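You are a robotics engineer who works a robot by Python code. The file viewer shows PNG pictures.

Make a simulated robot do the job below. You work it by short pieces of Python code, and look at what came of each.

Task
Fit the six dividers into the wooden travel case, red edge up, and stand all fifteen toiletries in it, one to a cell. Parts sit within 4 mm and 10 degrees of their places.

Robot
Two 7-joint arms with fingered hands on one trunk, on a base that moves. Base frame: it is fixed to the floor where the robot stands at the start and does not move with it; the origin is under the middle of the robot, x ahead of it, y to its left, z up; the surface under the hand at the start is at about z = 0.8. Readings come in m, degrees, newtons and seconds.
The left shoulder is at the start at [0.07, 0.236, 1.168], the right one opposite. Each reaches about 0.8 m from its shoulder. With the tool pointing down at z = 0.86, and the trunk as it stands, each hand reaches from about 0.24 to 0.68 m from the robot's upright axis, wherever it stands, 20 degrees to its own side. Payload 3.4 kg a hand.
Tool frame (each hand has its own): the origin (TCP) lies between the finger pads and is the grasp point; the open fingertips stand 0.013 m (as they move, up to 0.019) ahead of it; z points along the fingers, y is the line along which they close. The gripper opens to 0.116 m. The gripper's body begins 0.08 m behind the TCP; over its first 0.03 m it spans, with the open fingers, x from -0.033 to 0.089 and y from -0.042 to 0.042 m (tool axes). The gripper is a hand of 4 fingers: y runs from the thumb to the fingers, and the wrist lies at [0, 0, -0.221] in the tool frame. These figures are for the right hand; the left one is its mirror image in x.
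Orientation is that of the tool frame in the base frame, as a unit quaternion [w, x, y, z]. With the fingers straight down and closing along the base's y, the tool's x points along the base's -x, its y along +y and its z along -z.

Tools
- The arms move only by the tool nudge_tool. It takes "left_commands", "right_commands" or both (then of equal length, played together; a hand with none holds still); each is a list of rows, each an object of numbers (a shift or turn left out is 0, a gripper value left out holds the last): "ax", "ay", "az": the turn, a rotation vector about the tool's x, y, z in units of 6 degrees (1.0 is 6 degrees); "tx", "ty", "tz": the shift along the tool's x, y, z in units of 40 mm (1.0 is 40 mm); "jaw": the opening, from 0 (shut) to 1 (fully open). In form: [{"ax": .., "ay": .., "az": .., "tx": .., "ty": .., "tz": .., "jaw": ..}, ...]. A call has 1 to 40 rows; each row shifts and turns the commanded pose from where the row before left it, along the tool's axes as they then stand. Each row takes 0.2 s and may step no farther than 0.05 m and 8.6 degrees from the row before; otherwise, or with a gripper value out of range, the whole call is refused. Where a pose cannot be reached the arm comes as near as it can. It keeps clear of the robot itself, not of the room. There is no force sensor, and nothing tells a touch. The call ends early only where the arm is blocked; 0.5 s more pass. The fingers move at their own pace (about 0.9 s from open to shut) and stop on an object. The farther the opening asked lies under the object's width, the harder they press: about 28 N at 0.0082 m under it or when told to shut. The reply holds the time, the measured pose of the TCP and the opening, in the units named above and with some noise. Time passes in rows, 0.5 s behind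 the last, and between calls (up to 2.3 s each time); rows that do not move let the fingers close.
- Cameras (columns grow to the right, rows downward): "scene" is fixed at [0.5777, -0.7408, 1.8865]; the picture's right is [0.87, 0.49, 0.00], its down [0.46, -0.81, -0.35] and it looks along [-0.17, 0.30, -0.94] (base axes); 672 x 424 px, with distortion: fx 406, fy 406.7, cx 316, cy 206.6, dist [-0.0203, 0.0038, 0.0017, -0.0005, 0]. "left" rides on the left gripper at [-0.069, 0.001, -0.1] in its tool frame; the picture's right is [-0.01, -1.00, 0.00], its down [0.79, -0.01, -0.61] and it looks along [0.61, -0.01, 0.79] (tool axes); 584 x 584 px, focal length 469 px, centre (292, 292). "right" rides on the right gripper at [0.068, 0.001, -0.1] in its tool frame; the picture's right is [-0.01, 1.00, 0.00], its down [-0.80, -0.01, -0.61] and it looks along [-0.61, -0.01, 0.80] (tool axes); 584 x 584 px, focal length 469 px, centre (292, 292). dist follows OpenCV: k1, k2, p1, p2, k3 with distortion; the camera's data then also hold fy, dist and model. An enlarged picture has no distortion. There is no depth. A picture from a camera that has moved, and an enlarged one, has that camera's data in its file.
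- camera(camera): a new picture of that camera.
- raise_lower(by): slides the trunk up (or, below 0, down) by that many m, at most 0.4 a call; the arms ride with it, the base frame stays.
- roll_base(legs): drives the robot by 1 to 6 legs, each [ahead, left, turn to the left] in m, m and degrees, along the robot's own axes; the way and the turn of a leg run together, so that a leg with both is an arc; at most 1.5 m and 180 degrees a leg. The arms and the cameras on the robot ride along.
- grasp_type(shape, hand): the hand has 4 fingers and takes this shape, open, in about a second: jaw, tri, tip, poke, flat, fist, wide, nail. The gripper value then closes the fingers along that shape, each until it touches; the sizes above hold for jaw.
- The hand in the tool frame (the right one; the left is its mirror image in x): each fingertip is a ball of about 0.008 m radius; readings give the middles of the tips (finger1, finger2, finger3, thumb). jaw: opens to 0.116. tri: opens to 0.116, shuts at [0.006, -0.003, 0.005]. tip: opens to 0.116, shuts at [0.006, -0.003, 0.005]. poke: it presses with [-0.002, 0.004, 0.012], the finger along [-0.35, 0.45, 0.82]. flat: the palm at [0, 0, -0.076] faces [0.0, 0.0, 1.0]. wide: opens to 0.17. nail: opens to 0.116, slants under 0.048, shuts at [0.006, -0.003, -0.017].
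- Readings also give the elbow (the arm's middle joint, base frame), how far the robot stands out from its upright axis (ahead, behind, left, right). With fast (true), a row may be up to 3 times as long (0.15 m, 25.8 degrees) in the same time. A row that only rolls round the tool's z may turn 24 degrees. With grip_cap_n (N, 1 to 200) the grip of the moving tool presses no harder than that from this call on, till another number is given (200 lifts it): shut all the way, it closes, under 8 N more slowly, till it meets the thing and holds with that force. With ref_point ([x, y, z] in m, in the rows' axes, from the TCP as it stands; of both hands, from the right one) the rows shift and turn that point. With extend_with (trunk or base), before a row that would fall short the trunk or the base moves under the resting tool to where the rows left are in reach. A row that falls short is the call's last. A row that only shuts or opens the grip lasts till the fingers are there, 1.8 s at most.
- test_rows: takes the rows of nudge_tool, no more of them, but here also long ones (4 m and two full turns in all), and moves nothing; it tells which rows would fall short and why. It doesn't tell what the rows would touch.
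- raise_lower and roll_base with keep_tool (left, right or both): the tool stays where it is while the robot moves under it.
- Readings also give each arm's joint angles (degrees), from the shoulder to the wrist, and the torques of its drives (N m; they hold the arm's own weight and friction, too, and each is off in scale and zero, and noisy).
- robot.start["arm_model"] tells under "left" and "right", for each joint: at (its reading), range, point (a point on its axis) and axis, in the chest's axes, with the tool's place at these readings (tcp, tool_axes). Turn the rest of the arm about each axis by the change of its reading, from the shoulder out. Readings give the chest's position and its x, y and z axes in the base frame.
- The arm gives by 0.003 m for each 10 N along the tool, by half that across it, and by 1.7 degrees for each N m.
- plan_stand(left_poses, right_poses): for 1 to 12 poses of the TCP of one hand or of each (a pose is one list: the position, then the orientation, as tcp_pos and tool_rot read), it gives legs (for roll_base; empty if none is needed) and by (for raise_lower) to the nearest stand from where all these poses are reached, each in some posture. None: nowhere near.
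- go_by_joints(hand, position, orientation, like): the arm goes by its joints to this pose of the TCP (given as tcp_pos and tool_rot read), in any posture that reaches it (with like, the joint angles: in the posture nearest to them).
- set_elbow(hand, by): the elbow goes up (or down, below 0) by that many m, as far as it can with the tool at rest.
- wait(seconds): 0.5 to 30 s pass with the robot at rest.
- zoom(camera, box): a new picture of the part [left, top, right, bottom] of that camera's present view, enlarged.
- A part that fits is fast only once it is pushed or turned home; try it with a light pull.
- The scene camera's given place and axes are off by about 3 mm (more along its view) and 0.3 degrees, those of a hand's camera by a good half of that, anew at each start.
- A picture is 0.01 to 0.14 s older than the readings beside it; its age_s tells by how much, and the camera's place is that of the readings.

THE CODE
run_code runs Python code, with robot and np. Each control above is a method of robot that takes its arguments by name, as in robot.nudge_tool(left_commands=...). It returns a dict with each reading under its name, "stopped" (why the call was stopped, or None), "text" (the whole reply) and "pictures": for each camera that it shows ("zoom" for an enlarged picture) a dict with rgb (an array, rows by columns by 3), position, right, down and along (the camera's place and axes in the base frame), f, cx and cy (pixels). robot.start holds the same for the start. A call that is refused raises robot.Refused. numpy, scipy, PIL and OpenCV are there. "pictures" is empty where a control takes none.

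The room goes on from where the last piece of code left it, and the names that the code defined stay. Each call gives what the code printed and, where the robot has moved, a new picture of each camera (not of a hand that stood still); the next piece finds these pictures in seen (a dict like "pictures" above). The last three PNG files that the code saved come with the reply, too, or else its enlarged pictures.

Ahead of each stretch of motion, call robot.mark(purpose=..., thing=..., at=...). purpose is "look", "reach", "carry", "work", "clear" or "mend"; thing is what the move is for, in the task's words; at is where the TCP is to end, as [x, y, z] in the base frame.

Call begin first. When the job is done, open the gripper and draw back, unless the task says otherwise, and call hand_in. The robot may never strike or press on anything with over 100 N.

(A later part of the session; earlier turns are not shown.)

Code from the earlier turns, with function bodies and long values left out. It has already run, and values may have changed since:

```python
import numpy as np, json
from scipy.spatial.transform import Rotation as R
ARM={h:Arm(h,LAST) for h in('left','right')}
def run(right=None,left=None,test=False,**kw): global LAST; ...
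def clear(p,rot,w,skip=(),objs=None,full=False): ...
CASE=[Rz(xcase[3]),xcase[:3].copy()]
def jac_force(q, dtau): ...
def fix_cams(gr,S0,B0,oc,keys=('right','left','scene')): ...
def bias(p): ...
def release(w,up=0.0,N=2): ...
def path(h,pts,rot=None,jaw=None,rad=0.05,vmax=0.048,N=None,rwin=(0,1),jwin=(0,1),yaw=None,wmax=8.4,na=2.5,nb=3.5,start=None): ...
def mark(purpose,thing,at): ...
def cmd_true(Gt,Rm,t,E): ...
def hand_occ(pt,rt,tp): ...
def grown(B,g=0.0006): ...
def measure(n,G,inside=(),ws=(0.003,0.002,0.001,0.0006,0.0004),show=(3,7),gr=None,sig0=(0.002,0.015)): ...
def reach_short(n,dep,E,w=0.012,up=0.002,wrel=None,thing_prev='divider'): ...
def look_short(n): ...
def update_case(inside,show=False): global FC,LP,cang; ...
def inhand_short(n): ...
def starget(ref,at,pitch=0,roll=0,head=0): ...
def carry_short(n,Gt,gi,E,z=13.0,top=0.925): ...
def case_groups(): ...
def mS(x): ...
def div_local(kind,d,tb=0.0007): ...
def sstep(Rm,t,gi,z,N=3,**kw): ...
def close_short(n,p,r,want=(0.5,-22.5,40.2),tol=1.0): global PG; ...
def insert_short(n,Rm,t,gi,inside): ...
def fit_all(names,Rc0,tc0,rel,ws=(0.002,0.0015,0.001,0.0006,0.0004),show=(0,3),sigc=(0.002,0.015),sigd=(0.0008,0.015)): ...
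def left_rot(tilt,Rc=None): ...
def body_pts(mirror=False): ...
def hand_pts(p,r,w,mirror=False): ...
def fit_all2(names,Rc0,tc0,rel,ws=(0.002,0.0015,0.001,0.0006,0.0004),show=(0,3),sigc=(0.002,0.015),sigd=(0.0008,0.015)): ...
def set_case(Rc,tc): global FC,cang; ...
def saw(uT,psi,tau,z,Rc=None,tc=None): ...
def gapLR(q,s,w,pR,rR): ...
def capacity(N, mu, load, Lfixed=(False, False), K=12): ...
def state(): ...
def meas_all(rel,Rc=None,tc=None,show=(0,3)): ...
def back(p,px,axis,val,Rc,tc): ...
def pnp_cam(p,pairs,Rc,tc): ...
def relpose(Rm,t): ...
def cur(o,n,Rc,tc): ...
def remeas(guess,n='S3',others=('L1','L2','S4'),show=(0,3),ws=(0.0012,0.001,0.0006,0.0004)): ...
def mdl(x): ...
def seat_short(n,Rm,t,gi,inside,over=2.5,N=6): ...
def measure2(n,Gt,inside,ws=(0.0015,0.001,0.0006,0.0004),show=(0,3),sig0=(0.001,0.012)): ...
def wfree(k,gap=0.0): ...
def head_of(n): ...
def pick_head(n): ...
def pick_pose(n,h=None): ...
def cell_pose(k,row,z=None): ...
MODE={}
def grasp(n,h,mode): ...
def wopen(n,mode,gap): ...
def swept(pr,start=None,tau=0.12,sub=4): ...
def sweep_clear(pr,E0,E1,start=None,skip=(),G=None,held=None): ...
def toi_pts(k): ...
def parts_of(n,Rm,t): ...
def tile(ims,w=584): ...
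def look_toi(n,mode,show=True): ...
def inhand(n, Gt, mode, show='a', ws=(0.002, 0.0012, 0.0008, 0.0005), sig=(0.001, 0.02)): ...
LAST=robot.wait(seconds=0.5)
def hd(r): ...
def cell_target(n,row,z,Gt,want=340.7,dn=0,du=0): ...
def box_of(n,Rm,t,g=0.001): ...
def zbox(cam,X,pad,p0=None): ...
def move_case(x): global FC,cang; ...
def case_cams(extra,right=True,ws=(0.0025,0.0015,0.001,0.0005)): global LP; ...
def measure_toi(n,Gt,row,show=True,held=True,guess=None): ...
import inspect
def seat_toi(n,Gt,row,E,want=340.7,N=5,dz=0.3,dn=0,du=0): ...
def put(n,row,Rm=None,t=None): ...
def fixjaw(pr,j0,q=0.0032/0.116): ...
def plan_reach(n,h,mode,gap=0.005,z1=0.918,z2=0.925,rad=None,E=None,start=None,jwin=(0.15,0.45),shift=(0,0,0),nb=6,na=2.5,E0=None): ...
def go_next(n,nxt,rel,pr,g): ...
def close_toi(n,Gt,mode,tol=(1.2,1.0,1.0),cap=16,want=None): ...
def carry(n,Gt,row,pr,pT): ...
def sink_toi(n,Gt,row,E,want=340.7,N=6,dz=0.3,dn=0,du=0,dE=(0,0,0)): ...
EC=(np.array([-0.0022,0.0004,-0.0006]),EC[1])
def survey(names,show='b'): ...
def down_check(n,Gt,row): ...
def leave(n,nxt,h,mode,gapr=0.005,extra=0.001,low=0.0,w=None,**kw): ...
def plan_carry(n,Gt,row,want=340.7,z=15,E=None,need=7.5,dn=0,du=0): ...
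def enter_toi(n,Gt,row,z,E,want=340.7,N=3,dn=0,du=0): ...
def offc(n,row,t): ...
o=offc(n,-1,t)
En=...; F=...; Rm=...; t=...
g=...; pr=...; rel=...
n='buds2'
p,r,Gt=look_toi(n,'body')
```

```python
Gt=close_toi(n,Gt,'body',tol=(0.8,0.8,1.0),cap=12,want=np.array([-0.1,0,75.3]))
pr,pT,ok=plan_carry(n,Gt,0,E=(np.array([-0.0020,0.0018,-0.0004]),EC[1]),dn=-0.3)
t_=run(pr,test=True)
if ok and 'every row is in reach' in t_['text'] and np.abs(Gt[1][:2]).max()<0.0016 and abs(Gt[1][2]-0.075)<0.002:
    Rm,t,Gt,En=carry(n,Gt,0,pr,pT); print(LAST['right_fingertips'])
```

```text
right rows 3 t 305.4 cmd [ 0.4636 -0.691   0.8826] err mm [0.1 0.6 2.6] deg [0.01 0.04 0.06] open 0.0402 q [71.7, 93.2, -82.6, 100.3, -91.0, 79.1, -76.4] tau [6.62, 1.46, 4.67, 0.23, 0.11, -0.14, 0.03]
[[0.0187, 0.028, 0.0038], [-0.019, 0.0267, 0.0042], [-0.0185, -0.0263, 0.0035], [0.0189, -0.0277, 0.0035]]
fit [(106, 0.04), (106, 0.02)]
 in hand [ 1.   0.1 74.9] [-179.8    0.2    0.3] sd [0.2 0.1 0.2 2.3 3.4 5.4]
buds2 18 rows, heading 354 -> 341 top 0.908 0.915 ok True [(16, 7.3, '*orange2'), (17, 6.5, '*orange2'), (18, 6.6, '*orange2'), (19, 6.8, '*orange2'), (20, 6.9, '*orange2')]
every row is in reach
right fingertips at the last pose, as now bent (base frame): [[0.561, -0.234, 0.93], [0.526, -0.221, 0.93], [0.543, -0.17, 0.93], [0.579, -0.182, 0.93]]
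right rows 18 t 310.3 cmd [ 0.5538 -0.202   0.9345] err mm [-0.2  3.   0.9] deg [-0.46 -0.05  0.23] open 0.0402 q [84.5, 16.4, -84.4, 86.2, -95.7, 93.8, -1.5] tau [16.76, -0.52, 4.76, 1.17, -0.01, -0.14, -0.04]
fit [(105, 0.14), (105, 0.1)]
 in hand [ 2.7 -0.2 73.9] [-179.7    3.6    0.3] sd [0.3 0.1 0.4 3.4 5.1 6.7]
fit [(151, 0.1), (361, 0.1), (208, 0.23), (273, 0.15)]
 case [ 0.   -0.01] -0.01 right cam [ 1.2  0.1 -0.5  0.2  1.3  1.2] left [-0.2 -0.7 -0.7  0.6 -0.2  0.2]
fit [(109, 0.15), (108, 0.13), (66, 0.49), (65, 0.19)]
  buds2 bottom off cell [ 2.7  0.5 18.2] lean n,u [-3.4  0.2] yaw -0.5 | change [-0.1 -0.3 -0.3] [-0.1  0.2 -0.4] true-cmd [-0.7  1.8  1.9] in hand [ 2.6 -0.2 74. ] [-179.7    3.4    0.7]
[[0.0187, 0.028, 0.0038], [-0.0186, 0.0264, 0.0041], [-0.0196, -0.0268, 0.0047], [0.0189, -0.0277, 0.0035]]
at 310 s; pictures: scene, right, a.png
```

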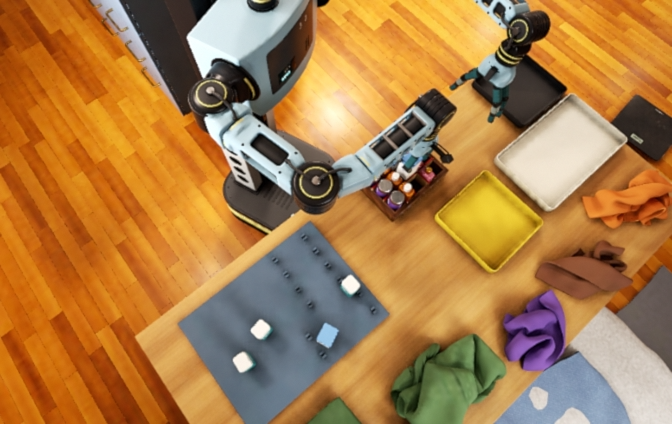

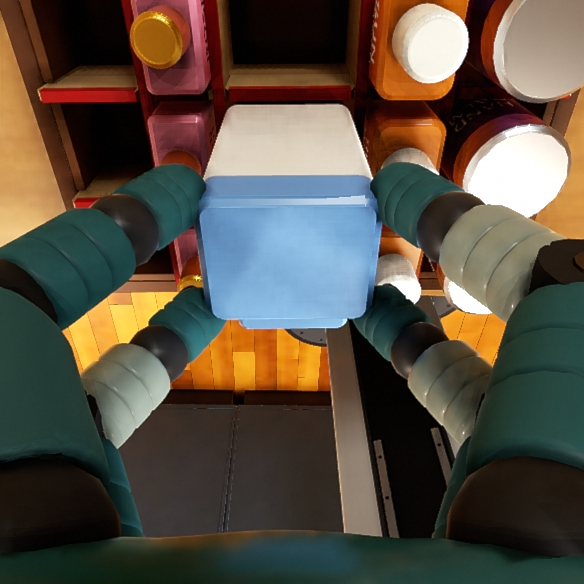

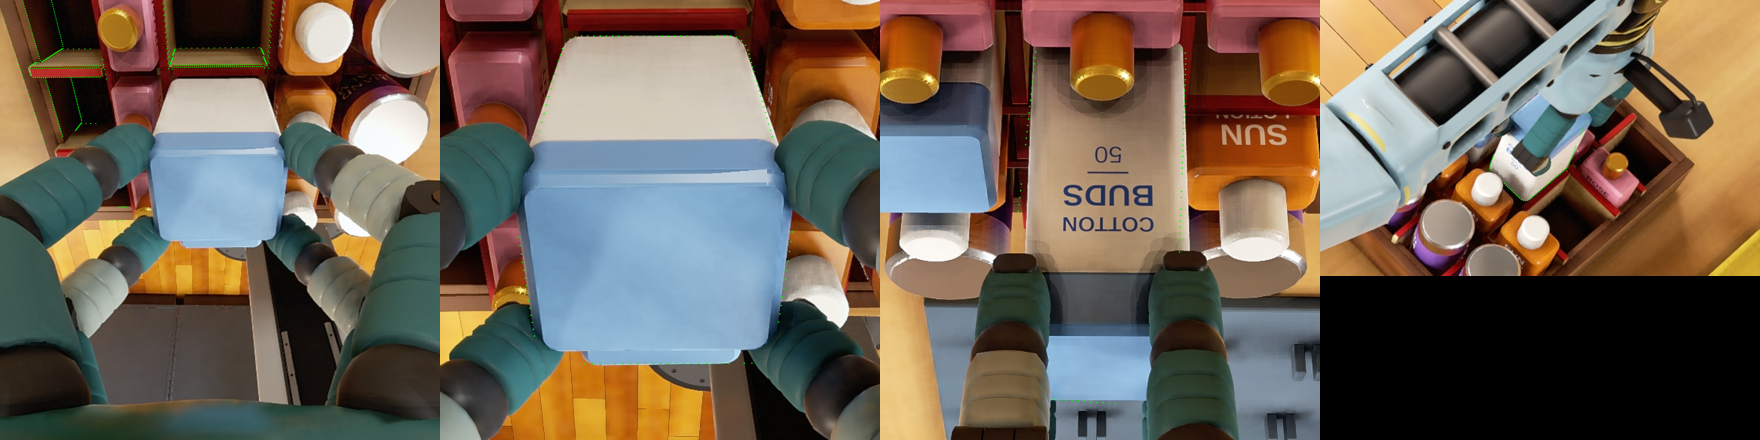

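```python
src=inspect.getsource(measure_toi).replace("held=True,guess=None):","held=True,guess=None,wi=(0.0012,0.0008,0.0005)):").replace("ws=(0.003,0.002,0.0012,0.0008,0.0005)","ws=wi").replace("ws=(0.0015,0.001,0.0006)","ws=(0.0012,0.0008,0.0005)")
exec(src)
Gt=(R.from_euler('xyz',[-179.8,0.2,0.3],degrees=True),np.array([0.001,0.0001,0.0749]))
Rm,t,Gt,En=measure_toi(n,Gt,0)
```

```text
fit [(109, 0.05), (109, 0.03)]
 in hand [ 2.  -0.3 74.9] [-179.7    0.2    0.3] sd [0.2 0.1 0.2 2.4 3.4 5.5]
fit [(151, 0.1), (360, 0.09), (214, 0.23), (277, 0.16)]
 case [-0. -0.] -0.0 right cam [ 1.3  0.1 -0.6  0.2  1.1  1.2] left [-0.  -0.  -0.1 -0.2  0.   0.1]
fit [(110, 0.05), (110, 0.03), (82, 0.04), (74, 0.06)]
  buds2 bottom off cell [ 2.1  0.7 17.8] lean n,u [-0.1  0.2] yaw 0.0 | change [-0.1 -0.2  0.2] [-0.1  0.1  0.1] true-cmd [-0.7  1.9  2.2] in hand [ 2.1 -0.2 74.8] [-179.7    0.1    0.2]
at 310 s; pictures: a.png
```

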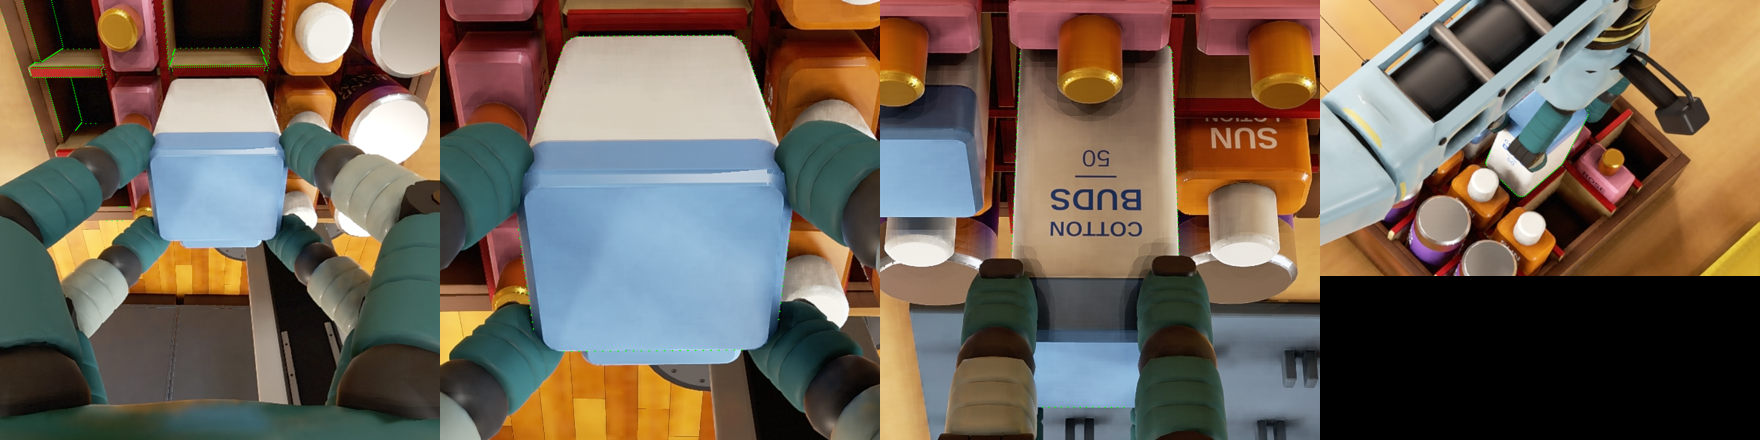

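```python
F=enter_toi(n,Gt,0,3.0,(np.array([-0.0010,0.0016,0.0014]),En[1]),dn=0.1)
Rm,t,En=down_check(n,Gt,0); o=offc(n,0,t)
if o[2]<6.0 and np.abs(o[:2]).max()<1.7 and abs(F[2])<5:
    F=seat_toi(n,Gt,0,(En[0]*[1,0.8,0]+[-0.0003,0,0.0006],En[1]),dz=0.0,dn=0.2)
    Rm,t,En=down_check(n,Gt,0); print(LAST['right_fingertips'])
```

```text
right rows 3 t 311.4 cmd [ 0.552  -0.2019  0.9206] err mm [-0.2  2.  -0.8] deg [-0.35  0.23  0.27] open 0.0402 q [83.0, 16.9, -85.2, 86.4, -96.5, 92.3, -1.7] tau [17.07, -0.71, 4.84, 0.74, 0.03, -0.16, -0.02]
 force [-0.2 -0.  -0.3]
fit [(147, 0.1), (363, 0.09), (187, 0.23), (261, 0.16)]
 case [-0. -0.] 0.0 right cam [ 0.2  0.3 -0.3  0.4  0.3  0.5] left [-0.  -0.  -0.  -0.2  0.1 -0.1]
  buds2 bottom off cell [ 0.7 -0.4  2.8] lean [ 0.3 -0.2] true-cmd [-0.2  0.7  1.2]
right rows 5 t 312.7 cmd [ 0.5517 -0.2009  0.8862] err mm [-0.1 -1.2  0.3] deg [-0.44 -0.07  0.18] open 0.0402 q [80.1, 16.7, -87.8, 86.3, -99.7, 88.8, -1.3] tau [16.03, -1.53, 3.9, 0.61, 0.03, -0.22, -0.04]
 force [-0.  -0.5  2.9]
fit [(102, 0.14), (355, 0.09), (146, 0.2), (221, 0.14)]
 case [ 0.03 -0.03] -0.01 right cam [ 1.   1.2 -0.5 -0.7  0.7  0.2] left [ 0.  -0.1  0.  -0.1  0.1  0.1]
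  buds2 bottom off cell [ -0.7  -0.7 -32.5] lean [-0.3 -0.1] true-cmd [-2.   0.2  0.3]
[[0.0187, 0.028, 0.0038], [-0.0186, 0.0264, 0.0041], [-0.0196, -0.0268, 0.0047], [0.0189, -0.0277, 0.0035]]
at 313 s; pictures: scene, right, a.png
```

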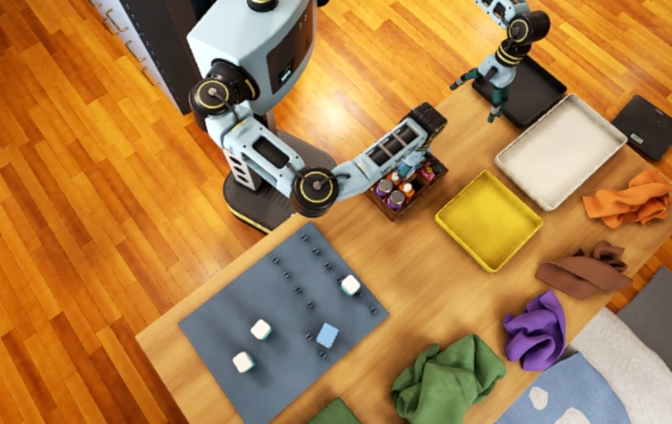

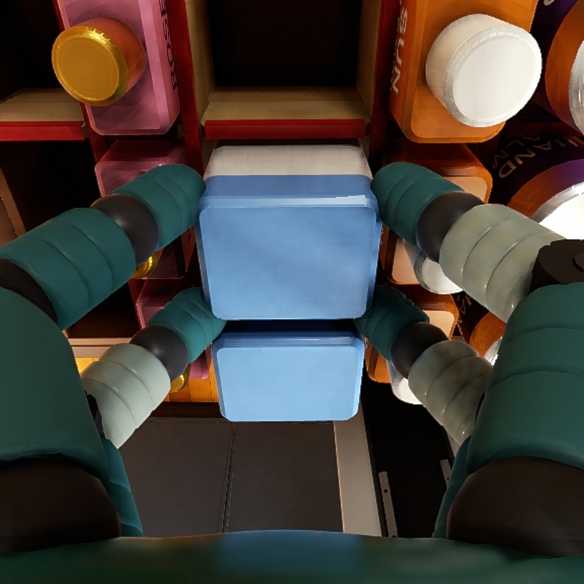

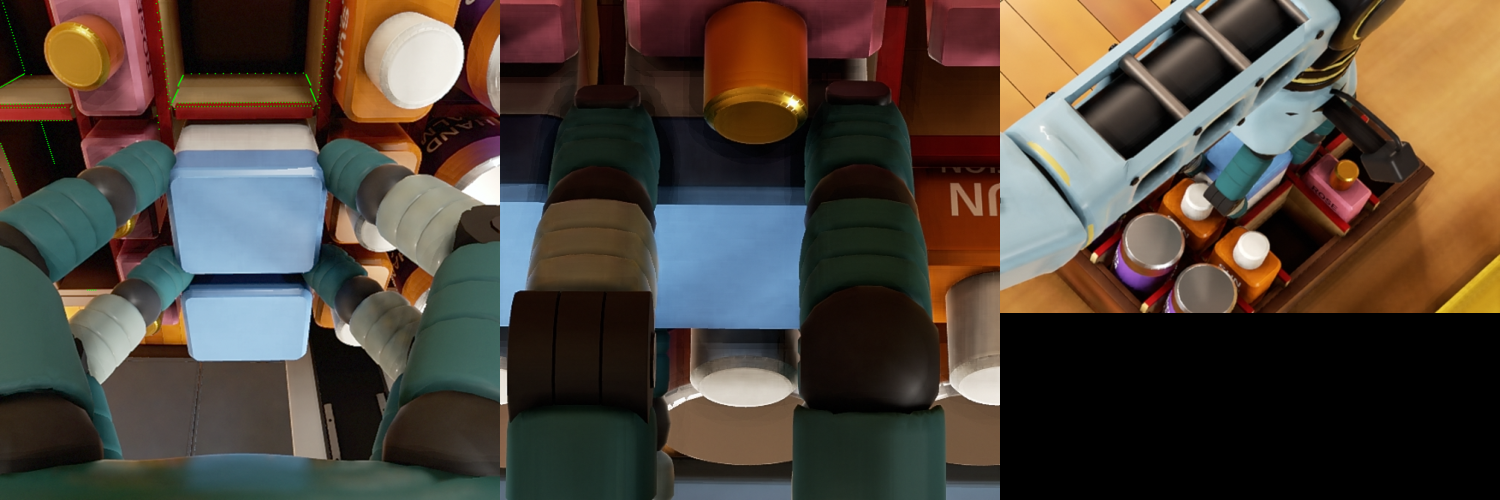

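```python
put(n,0,Rm,t)
rel,pr,g,c=leave(n,'buds3',pick_head('buds3'),'body',w=0.0492,gap=0.007,E=(-0.0012,0.0010,0.0020),z1=0.928,rad=[(0.018,0.05),(0.05,0.018)],na=3.2)
t_=run(rel+pr,test=True)
for dn_ in (0,1,2): print(dn_,clear(ARM['right'].p+En[0]+CASE[0]@[dn_/1000,0,0],ARM['right'].r,0.0488,full=True))
```

```text
release opening 49.2 {'orange2': 0.3, 'buds2': 1.3, 'pink2': 1.7, 'orange1': 2.4} if 2.5 wider {'orange2': -0.2, 'pink2': 1.0, 'orange1': 2.2, 'buds2': 3.0}
buds3 17 rows; jaw 59.9 clearance [(0, 0.3, 'orange2'), (1, 0.5, 'orange2'), (2, 1.3, 'buds2'), (3, 10.4, 'buds2'), (15, 9.7, 'buds3'), (16, 7.0, 'buds3'), (17, 6.7, 'buds3'), (18, 6.9, 'buds3'), (19, 7.0, 'buds3')]
every row is in reach
right fingertips at the last pose, as now bent (base frame): [[0.597, -0.718, 0.88], [0.559, -0.717, 0.88], [0.558, -0.665, 0.88], [0.596, -0.663, 0.88]]
0 {'orange2': 0.2, 'pink2': 1.5, 'buds2': 1.6, 'orange1': 2.4}
1 {'orange2': 0.8, 'buds2': 1.8, 'pink2': 2.4, 'orange1': 2.9}
2 {'orange2': 0.8, 'buds2': 2.1, 'pink2': 3.3, 'orange3': 3.3}
at 313 s; pictures: scene
```

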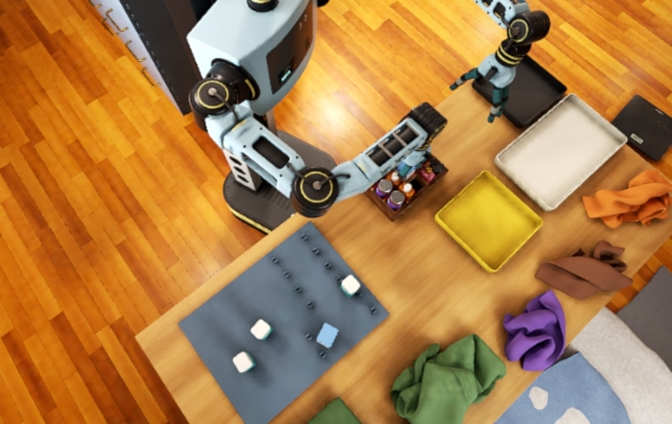

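```python
def leave(n,nxt,h,mode,gapr=0.005,extra=0.001,low=0.0,w=None,sh=(0,0,0),**kw):
    A=ARM['right']; w=w or wopen(n,MODE[n],gapr)+extra; p=A.p-[0,0,low]; p2=p+CASE[0]@np.array(sh)/1000; st=(p2,A.r,w/0.116)
    print('release opening',round(w*1000,1),clear(p2+En[0],A.r,w-extra,full=True),'if 2.5 wider',clear(p2+En[0],A.r,w+0.0025,full=True))
    pr,g,c=plan_reach(nxt,h,mode,start=st,**kw); return ([(p,A.r,A.jaw)] if low else [])+[st],pr,g,c
rel,pr,g,c=leave(n,'buds3',pick_head('buds3'),'body',w=0.0492,sh=(1.3,0.3,0.6),gap=0.007,E=(-0.0012,0.0010,0.0020),z1=0.928,rad=[(0.018,0.05),(0.05,0.018)],na=3.2)
go_next('buds2','buds3',rel,pr,g); n='buds3'
survey(['buds2','orange2']); p,r,Gt=look_toi(n,'body')
```

```text
release opening 49.2 {'buds2': 1.3, 'orange2': 1.4, 'pink2': 2.8, 'orange1': 3.7} if 2.5 wider {'orange2': 1.2, 'pink2': 2.2, 'buds2': 3.0, 'orange1': 3.4}
buds3 17 rows; jaw 59.9 clearance [(0, 1.2, 'buds2'), (1, 1.2, 'buds2'), (2, 1.4, 'buds2'), (3, 11.0, 'buds2'), (15, 9.7, 'buds3'), (16, 7.0, 'buds3'), (17, 6.7, 'buds3'), (18, 6.9, 'buds3'), (19, 7.0, 'buds3')]
right rows 1 t 313.4 cmd [ 0.553  -0.2011  0.8868] err mm [-1.2  0.5 -0.9] deg [-0.33 -0.09  0.18] open 0.0462 q [80.2, 16.6, -87.7, 85.9, -99.7, 88.8, -1.6] tau [17.3, -1.11, 4.42, 1.1, 0.06, -0.14, 0.02]
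right rows 17 t 318.1 cmd [ 0.5778 -0.6915  0.8828] err mm [0.6 1.6 1.5] deg [-0.33  0.16 -0.04] open 0.0587 q [76.1, 68.4, -81.5, 70.0, -93.5, 84.1, -89.3] tau [12.58, 1.25, 4.19, 0.61, 0.13, -0.11, 0.02]
fit [(355, 0.09), (354, 0.16), (316, 0.15)]
 case [-0.06  0.07] 0.03 right cam [-0.  0. -0. -0. -0. -0.] left [ 0.2  0.6  0.8 -0.5  0.2 -0.3]
fit [(80, 0.02), (73, 0.07)]
  placed buds2 off [  0.6  -0.6 -32. ] yaw -0.2 sd [0.1 0.1 0.1]
fit [(26, 0.09), (89, 0.11)]
  placed orange2 off [ -0.7   0.  -32. ] yaw -0.1 sd [0.1 0.1 0.2]
fit [(105, 0.04), (105, 0.03)]
cam [ 0.5  0.7 -0.5 -0.7 -0.  -0.1] obj [0.09 0.15] 0.09 true-cmd [-0.1  0.9  2. ] in hand [-0.8 -0.6 75.2] [-179.7    0.2   -0.4] {'buds3': 6.6, 'stick3': 65.3, 'stick1': 102.5, 'stick2': 135.4}
at 318 s; pictures: scene, right, b.png, a.png
```

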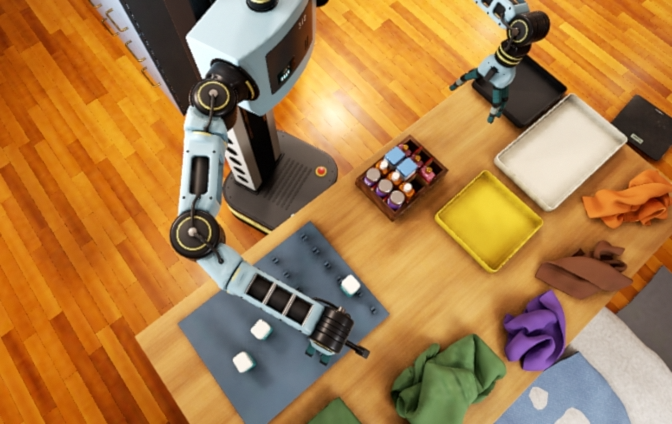

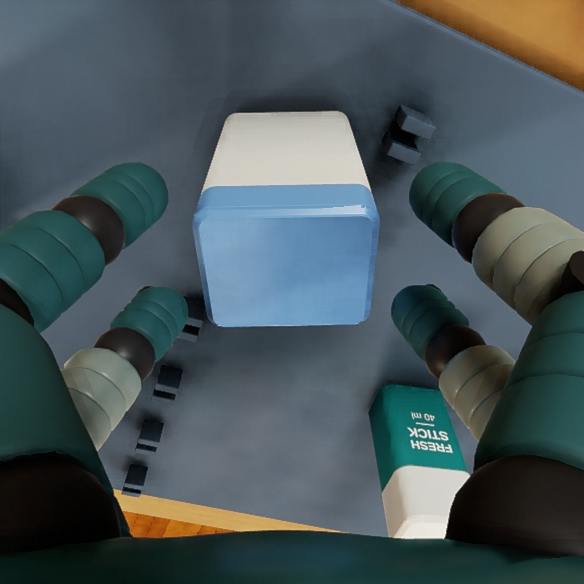

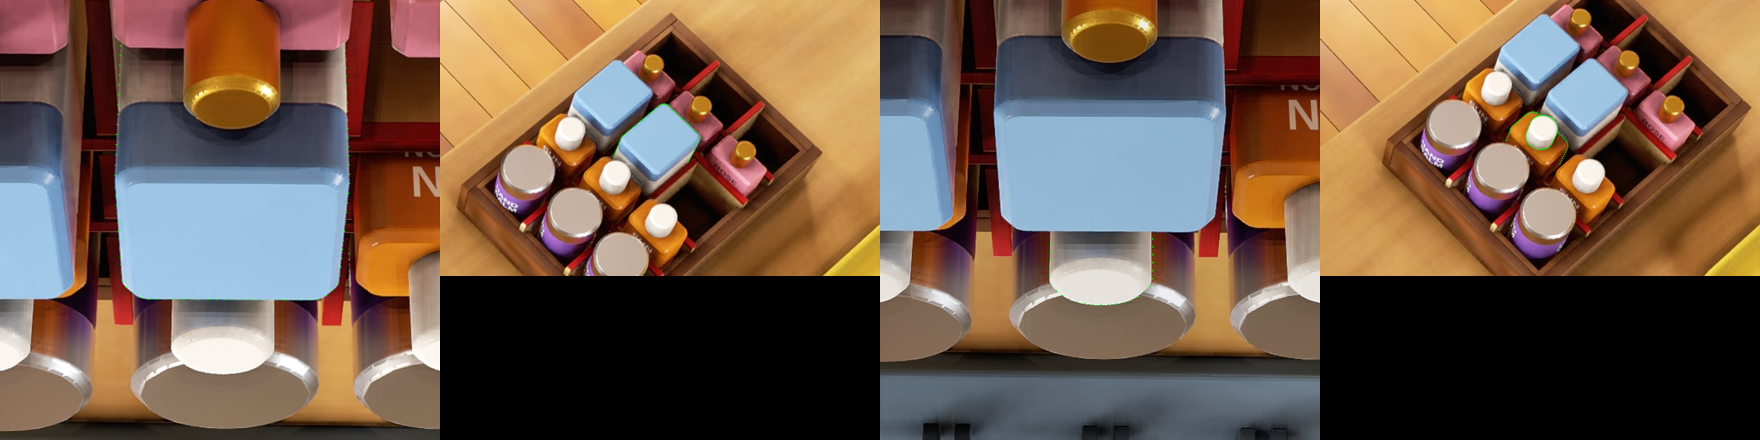

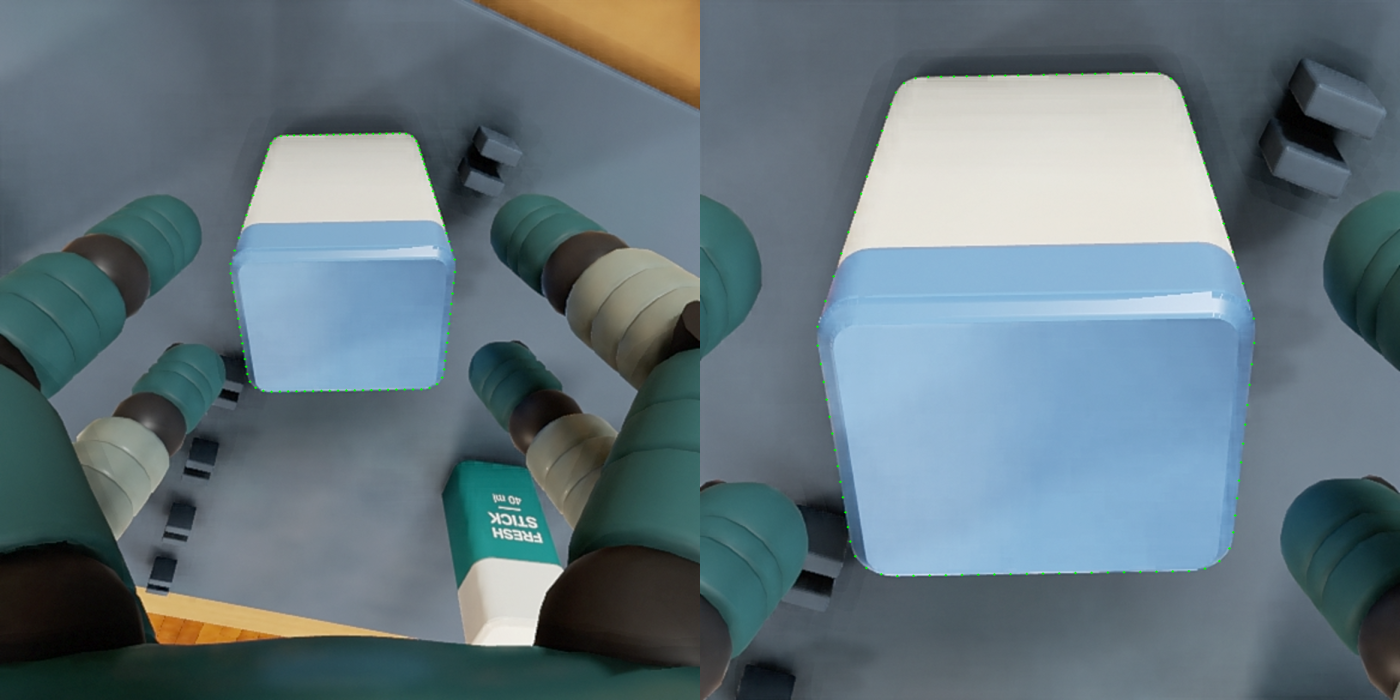

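```python
Gt=close_toi(n,Gt,'body',tol=(1.0,0.9,1.0),cap=12,want=np.array([-0.1,0,75.3]))
pr,pT,ok=plan_carry(n,Gt,1,E=(np.array([-0.0012,0.0016,0.0003]),EC[1]),dn=-0.3)
t_=run(pr,test=True)
if ok and 'every row is in reach' in t_['text'] and np.abs(Gt[1][:2]).max()<0.0016 and abs(Gt[1][2]-0.075)<0.002:
    Rm,t,Gt,En=carry(n,Gt,1,pr,pT); print(LAST['right_fingertips'])
```

```text
right rows 2 t 319.7 cmd [ 0.5778 -0.6915  0.8828] err mm [0.4 1.2 1.4] deg [-0.33  0.16 -0.04] open 0.0386 q [76.1, 68.4, -81.5, 70.0, -93.5, 84.1, -89.3] tau [12.87, 1.18, 4.31, 0.44, 0.14, -0.12, 0.02]
[[0.0188, 0.0265, 0.0046], [-0.019, 0.0279, 0.004], [-0.0198, -0.0272, 0.0042], [0.0185, -0.0246, 0.0044]]
fit [(101, 0.02), (101, 0.03)]
 in hand [-0.9  0.2 74.9] [-179.5    0.6    0.7] sd [0.2 0.1 0.2 2.3 3.8 5.3]
buds3 17 rows, heading 361 -> 341 top 0.908 0.908 ok True [(15, 4.6, '*orange3'), (16, 5.0, '*pink3'), (17, 5.0, '*pink3'), (18, 5.0, '*pink3'), (19, 5.0, '*pink3')]
every row is in reach
right fingertips at the last pose, as now bent (base frame): [[0.606, -0.248, 0.929], [0.57, -0.237, 0.929], [0.587, -0.185, 0.929], [0.623, -0.199, 0.929]]
right rows 17 t 324.5 cmd [ 0.598  -0.2171  0.9337] err mm [-1.4  0.7 -0.4] deg [-0.28 -0.1   0.15] open 0.0384 q [85.6, 14.4, -85.7, 74.6, -94.6, 92.4, -11.4] tau [19.02, -0.3, 4.67, 0.71, 0.12, -0.09, 0.02]
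fit [(102, 0.05), (102, 0.05)]
 in hand [-0.4 -0.  74.7] [-179.4    1.     0.7] sd [0.2 0.1 0.2 2.4 4.  5.6]
fit [(157, 0.1), (318, 0.09), (83, 0.23), (158, 0.11)]
 case [ 0.1  -0.09] -0.0 right cam [ 0.5  1.2  0.2 -1.1  1.5  0. ] left [-0.1 -0.6 -0.6  0.6 -0.3  0.1]
fit [(102, 0.07), (102, 0.03), (87, 0.04), (39, 0.07)]
  buds3 bottom off cell [-0.3 -0.5 16.5] lean n,u [-0.3 -0. ] yaw 0.1 | change [-0.1 -0.1 -0.3] [-0.  0.  0.] true-cmd [-1.7  1.1  1.7] in hand [-0.5 -0.  74.8] [-179.4    1.     0.7]
[[0.0188, 0.0265, 0.0046], [-0.019, 0.0279, 0.004], [-0.0198, -0.0272, 0.0042], [0.0185, -0.0246, 0.0044]]
at 325 s; pictures: scene, right, a.png
```

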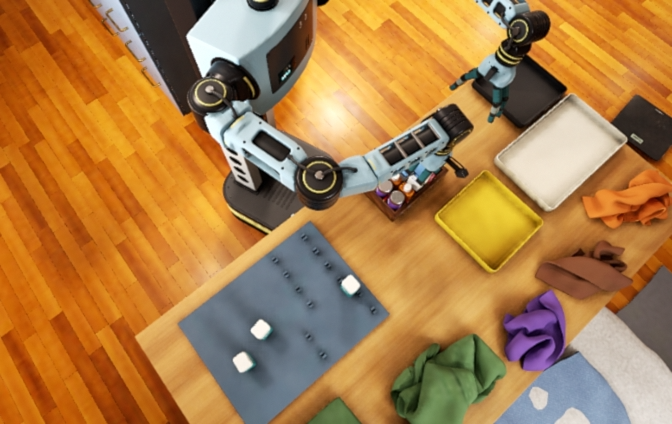

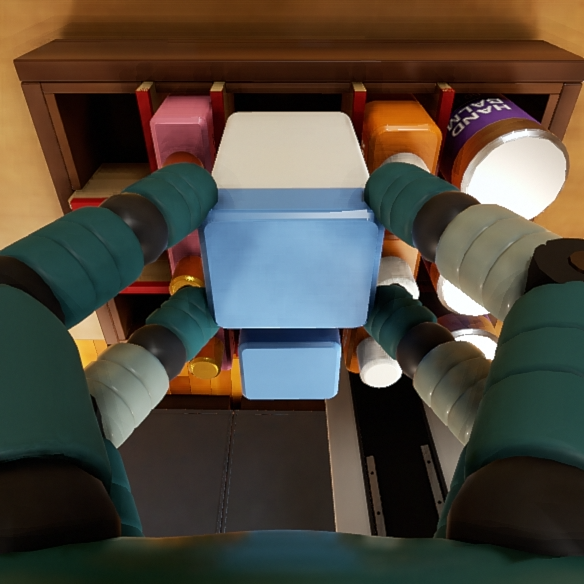

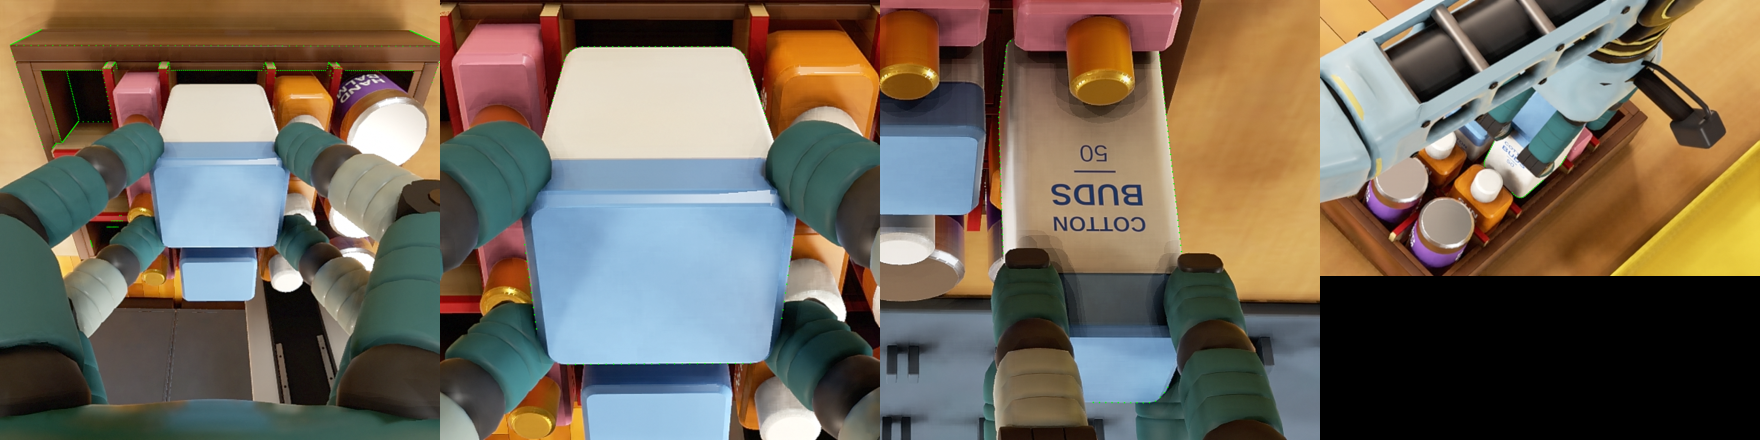

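```python
F=sink_toi(n,Gt,1,(np.array([-0.0017,0.0007,0.0006]),En[1]),dz=0.0,N=7,dn=-0.4,du=0.1)
Rm,t,En=down_check(n,Gt,1); put(n,1,Rm,t)
rel,pr,g,c=leave(n,'stick3',pick_head('stick3'),'body',w=0.0488,gap=0.007,E=(-0.0012,0.0012,0.0020),z1=0.928,rad=[(0.018,0.05),(0.05,0.018)],na=3.2)
t_=run(rel+pr,test=True)
```

```text
right rows 7 t 326.3 cmd [ 0.5986 -0.2163  0.8862] err mm [-2.2 -0.  -0.9] deg [-0.35 -0.42  0.2 ] open 0.0384 q [81.4, 13.9, -88.4, 73.2, -97.6, 87.5, -12.1] tau [17.35, -0.71, 4.31, 0.75, 0.14, -0.1, 0.05]
 force [ 0.2 -0.4  2.4]
fit [(76, 0.08), (329, 0.09), (38, 0.22), (113, 0.15)]
 case [ 0.07 -0.01] -0.01 right cam [ 0.1  1.3 -0.5 -0.9  0.3  0.2] left [ 0.1 -0.  -0.1 -0.2 -0.   0.1]
  buds3 bottom off cell [  0.1  -0.7 -32.2] lean [-0.4 -0.2] true-cmd [-2.  -0.3  0.6]
release opening 48.8 {'orange3': -0.7, 'buds3': 0.8, 'pink3': 3.2, 'buds2': 5.6} if 2.5 wider {'orange3': -1.2, 'buds3': 2.5, 'pink3': 3.1, 'orange2': 5.7}
stick3 14 rows; jaw 44.7 clearance [(0, -0.7, 'orange3'), (1, -0.5, 'orange3'), (2, 1.0, 'buds3'), (3, 9.7, 'orange3'), (12, 9.4, 'stick3'), (13, 7.0, 'stick3'), (14, 6.9, 'stick3'), (15, 7.0, 'stick3'), (16, 7.1, 'stick3')]
every row is in reach
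right fingertips at the last pose, as now bent (base frame): [[0.577, -0.59, 0.88], [0.542, -0.578, 0.879], [0.561, -0.526, 0.879], [0.596, -0.541, 0.879]]
at 326 s; pictures: scene, right, a.png
```

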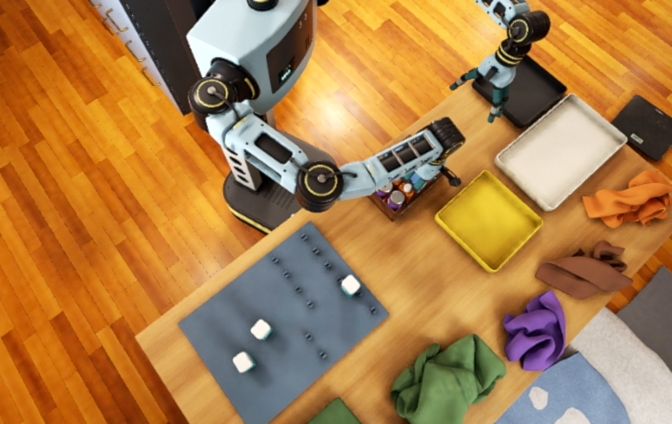

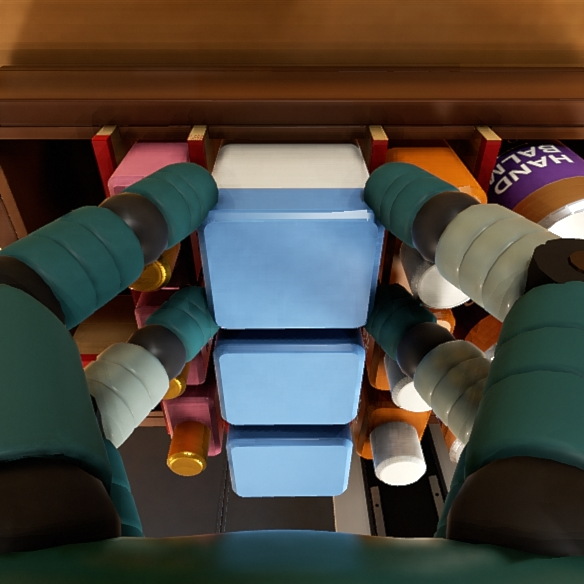

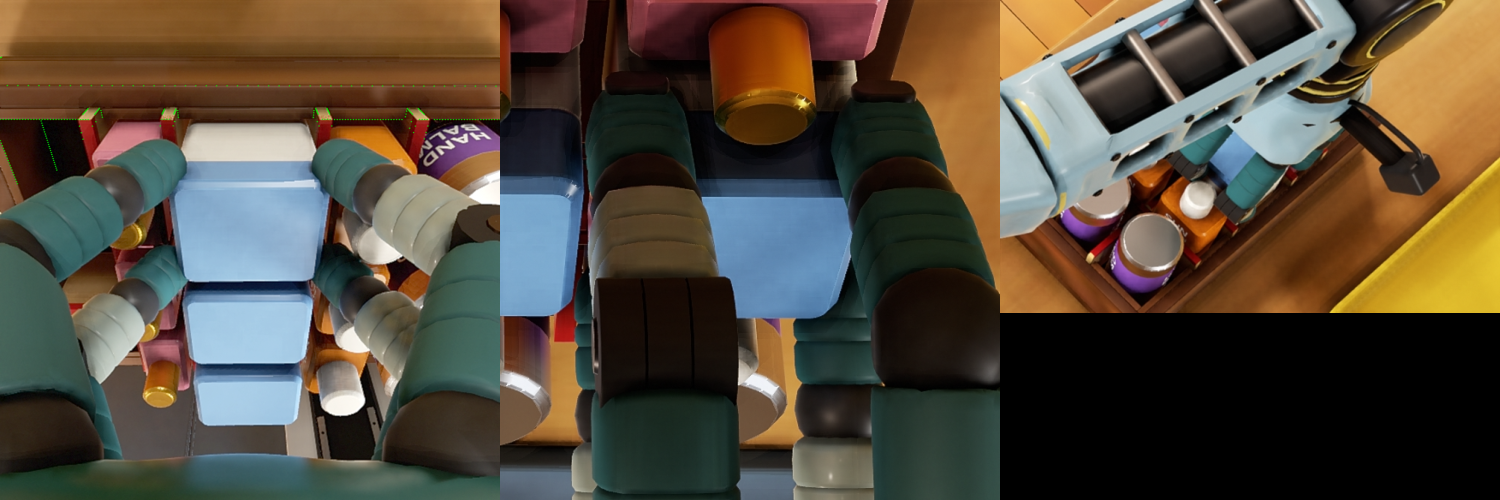

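```python
rel,pr,g,c=leave(n,'stick3',pick_head('stick3'),'body',w=0.0490,sh=(-1.5,0.8,0.6),gap=0.009,E=(-0.0012,0.0012,0.0020),z1=0.928,rad=[(0.018,0.05),(0.05,0.018)],na=3.2)
if c.min()>0.3:
    go_next('buds3','stick3',rel,pr,g); n='stick3'
    survey(['buds3','orange3']); p,r,Gt=look_toi(n,'body')
```

```text
release opening 49.0 {'buds3': 0.3, 'orange3': 1.1, 'pink3': 2.4, 'buds2': 4.2} if 2.5 wider {'orange3': 0.5, 'buds3': 2.0, 'pink3': 2.2, 'orange2': 5.3}
stick3 14 rows; jaw 49.0 clearance [(0, 0.3, 'buds3'), (1, 0.2, 'buds3'), (2, 0.4, 'buds3'), (3, 10.9, 'orange3'), (12, 11.1, 'stick3'), (13, 8.9, 'stick3'), (14, 8.8, 'stick3'), (15, 8.9, 'stick3'), (16, 9.0, 'stick3')]
at 326 s; pictures: none, as the robot has not moved
```

```python
rel,pr,g,c=leave(n,'stick3',pick_head('stick3'),'body',w=0.0502,sh=(-1.5,0.4,0.6),gap=0.009,E=(-0.0012,0.0012,0.0020),z1=0.928,rad=[(0.018,0.05),(0.05,0.018)],na=3.2)
if c.min()>0.5:
    go_next('buds3','stick3',rel,pr,g); n='stick3'
    survey(['buds3','orange3']); p,r,Gt=look_toi(n,'body')
```

```text
release opening 50.2 {'orange3': 0.8, 'buds3': 1.3, 'pink3': 2.4, 'buds2': 5.0} if 2.5 wider {'orange3': 0.2, 'pink3': 2.1, 'buds3': 2.9, 'orange2': 5.2}
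stick3 14 rows; jaw 50.2 clearance [(0, 0.8, 'orange3'), (1, 0.8, 'orange3'), (2, 1.3, 'buds3'), (3, 10.7, 'orange3'), (12, 11.5, 'stick3'), (13, 9.4, 'stick3'), (14, 9.3, 'stick3'), (15, 9.4, 'stick3'), (16, 9.5, 'stick3')]
right rows 1 t 327.0 cmd [ 0.5973 -0.2154  0.8868] err mm [-1.9  0.3 -0.9] deg [-0.35 -0.42  0.2 ] open 0.0471 q [81.4, 13.9, -88.4, 73.5, -97.6, 87.6, -11.7] tau [18.01, -1.27, 4.24, 0.95, 0.14, -0.1, 0.03]
right rows 14 t 331.0 cmd [ 0.5698 -0.5582  0.8829] err mm [-2.8 -1.7 -0.5] deg [-0.23 -0.04  0.07] open 0.0505 q [76.8, 66.7, -84.1, 92.5, -95.7, 83.8, -43.4] tau [13.49, 0.22, 4.67, 0.63, 0.09, -0.1, 0.04]
fit [(337, 0.07), (273, 0.16), (231, 0.14)]
 case [-0.1  0.1] 0.02 right cam [ 0.  0.  0. -0.  0.  0.] left [ 0.1  0.5  0.6 -0.5  0.2 -0.2]
fit [(70, 0.04), (81, 0.06)]
  placed buds3 off [ -1.5  -0.2 -32. ] yaw -0.1 sd [0.1 0.1 0.1]
fit [(37, 0.07), (96, 0.09)]
  placed orange3 off [ -1.5   0.9 -32.1] yaw -0.4 sd [0.1 0.1 0.1]
fit [(87, 0.06), (86, 0.05)]
cam [-0.3  1.4 -0.9  0.5  0.2  0.4] obj [ 0.13 -0.16] 0.51 true-cmd [-3.  -0.6  0.7] in hand [ 1.  -2.3 74. ] [-180.    -0.2   -0.5] {'stick3': 7.9}
at 331 s; pictures: scene, right, b.png, a.png
```

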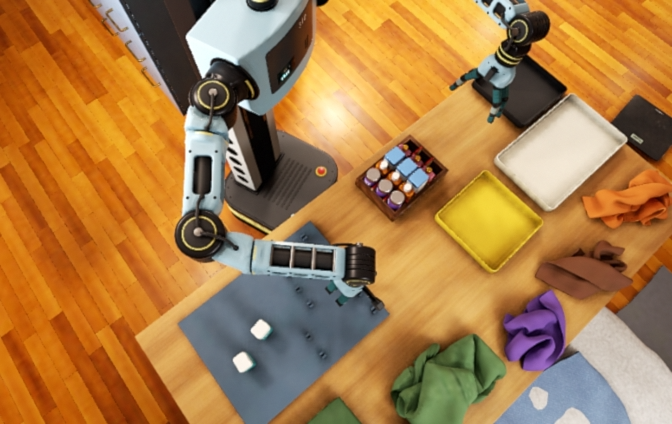

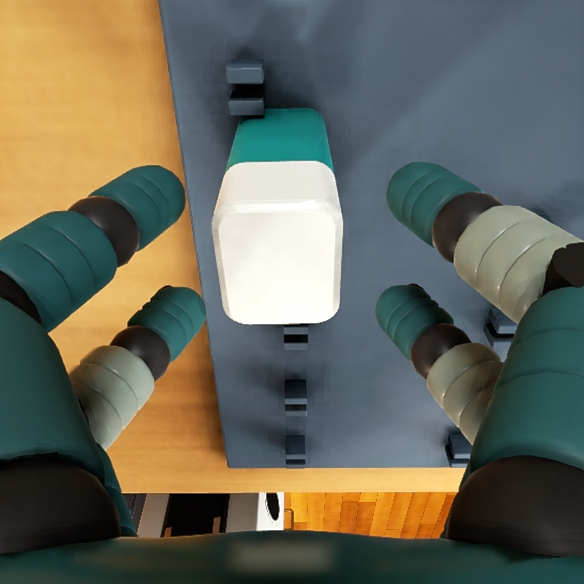

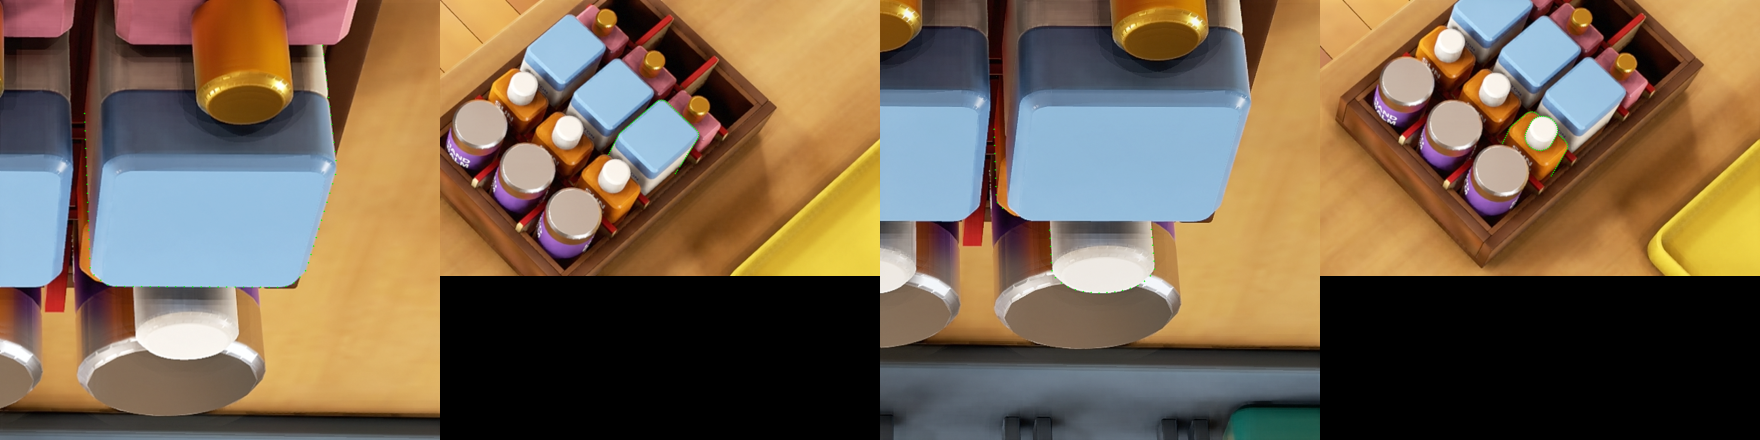

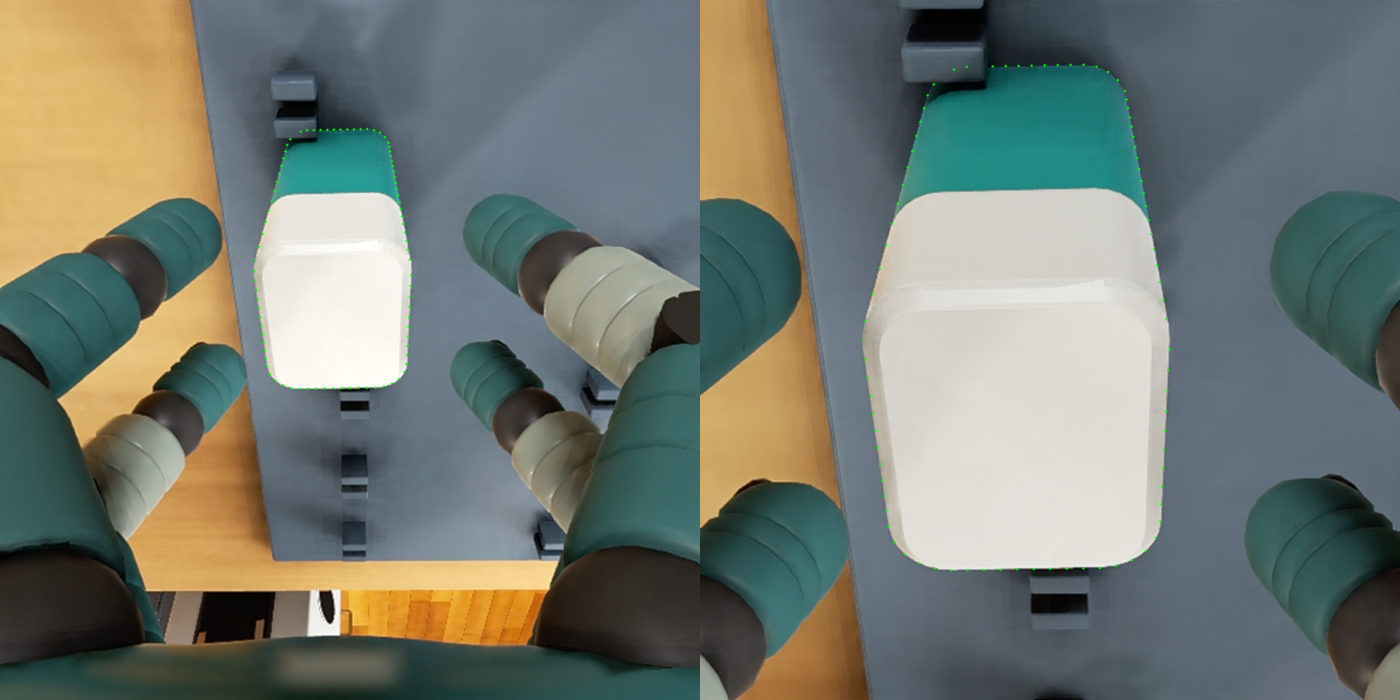

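```python
Gt=close_toi(n,Gt,'body',tol=(0.8,0.9,1.2),cap=12,want=np.array([0.2,-0.2,75.0]))
pr,pT,ok=plan_carry(n,Gt,-1,E=(np.array([-0.0022,0.0016,-0.0002]),EC[1]))
t_=run(pr,test=True)
if ok and 'every row is in reach' in t_['text'] and np.abs(Gt[1][:2]).max()<0.0016 and abs(Gt[1][2]-0.075)<0.0025:
    Rm,t,Gt,En=carry(n,Gt,-1,pr,pT); print(LAST['right_fingertips'])
```

```text
right rows 3 t 333.1 cmd [ 0.5705 -0.5562  0.8829] err mm [-0.9  0.3  0.2] deg [-0.23 -0.04  0.18] open 0.0264 q [76.8, 66.2, -84.0, 92.3, -95.8, 83.9, -43.2] tau [13.72, 0.8, 5.09, 0.49, 0.11, -0.09, 0.03]
[[0.0179, 0.0202, 0.0043], [-0.0186, 0.0203, 0.0039], [-0.0199, -0.0176, 0.0041], [0.0192, -0.0187, 0.004]]
fit [(84, 0.05), (83, 0.03)]
 in hand [ 0.2  0.4 73.6] [-179.7   -0.5   -3.3] sd [0.3 0.1 0.3 2.7 4.8 8.2]
stick3 17 rows, heading 339 -> 337 top 0.908 0.915 ok True [(15, 9.0, '*pink1'), (16, 7.9, '*pink1'), (17, 8.0, '*pink1'), (18, 8.2, '*pink1'), (19, 8.2, '*pink1')]
every row is in reach
right fingertips at the last pose, as now bent (base frame): [[0.545, -0.143, 0.928], [0.51, -0.129, 0.928], [0.524, -0.094, 0.928], [0.56, -0.107, 0.928]]
right rows 17 t 337.7 cmd [ 0.5361 -0.1178  0.933 ] err mm [-0.6 -0.6 -0.6] deg [-0.3  -0.11  0.05] open 0.0259 q [87.0, 1.4, -88.3, 76.2, -94.0, 91.1, 7.4] tau [16.76, -0.62, 4.2, 0.69, 0.06, -0.08, 0.03]
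fit [(83, 0.05), (84, 0.04)]
 in hand [ 0.4  0.  73.5] [-179.5   -0.7   -4.6] sd [0.3 0.1 0.3 2.6 4.9 8.4]
fit [(75, 0.1), (263, 0.09), (236, 0.19), (241, 0.14)]
 case [ 0.02 -0.03] -0.04 right cam [ 0.4 -0.4  0.5  0.   0.4  0.5] left [-0.1 -0.5 -0.5  0.6 -0.3  0. ]
fit [(84, 0.05), (84, 0.05), (103, 0.08), (59, 0.21)]
  stick3 bottom off cell [ 0.8 -1.2 15. ] lean n,u [ 0.1 -0.1] yaw 1.2 | change [-0.1  0.1  0.3] [0.1 0.  0. ] true-cmd [-2.3  0.  -0.4] in hand [ 0.4 -0.  73.4] [-179.5   -0.7   -4.6]
[[0.019, 0.0186, 0.0047], [-0.0186, 0.0203, 0.0039], [-0.0199, -0.0176, 0.0041], [0.0192, -0.0187, 0.004]]
at 338 s; pictures: scene, right, a.png
```

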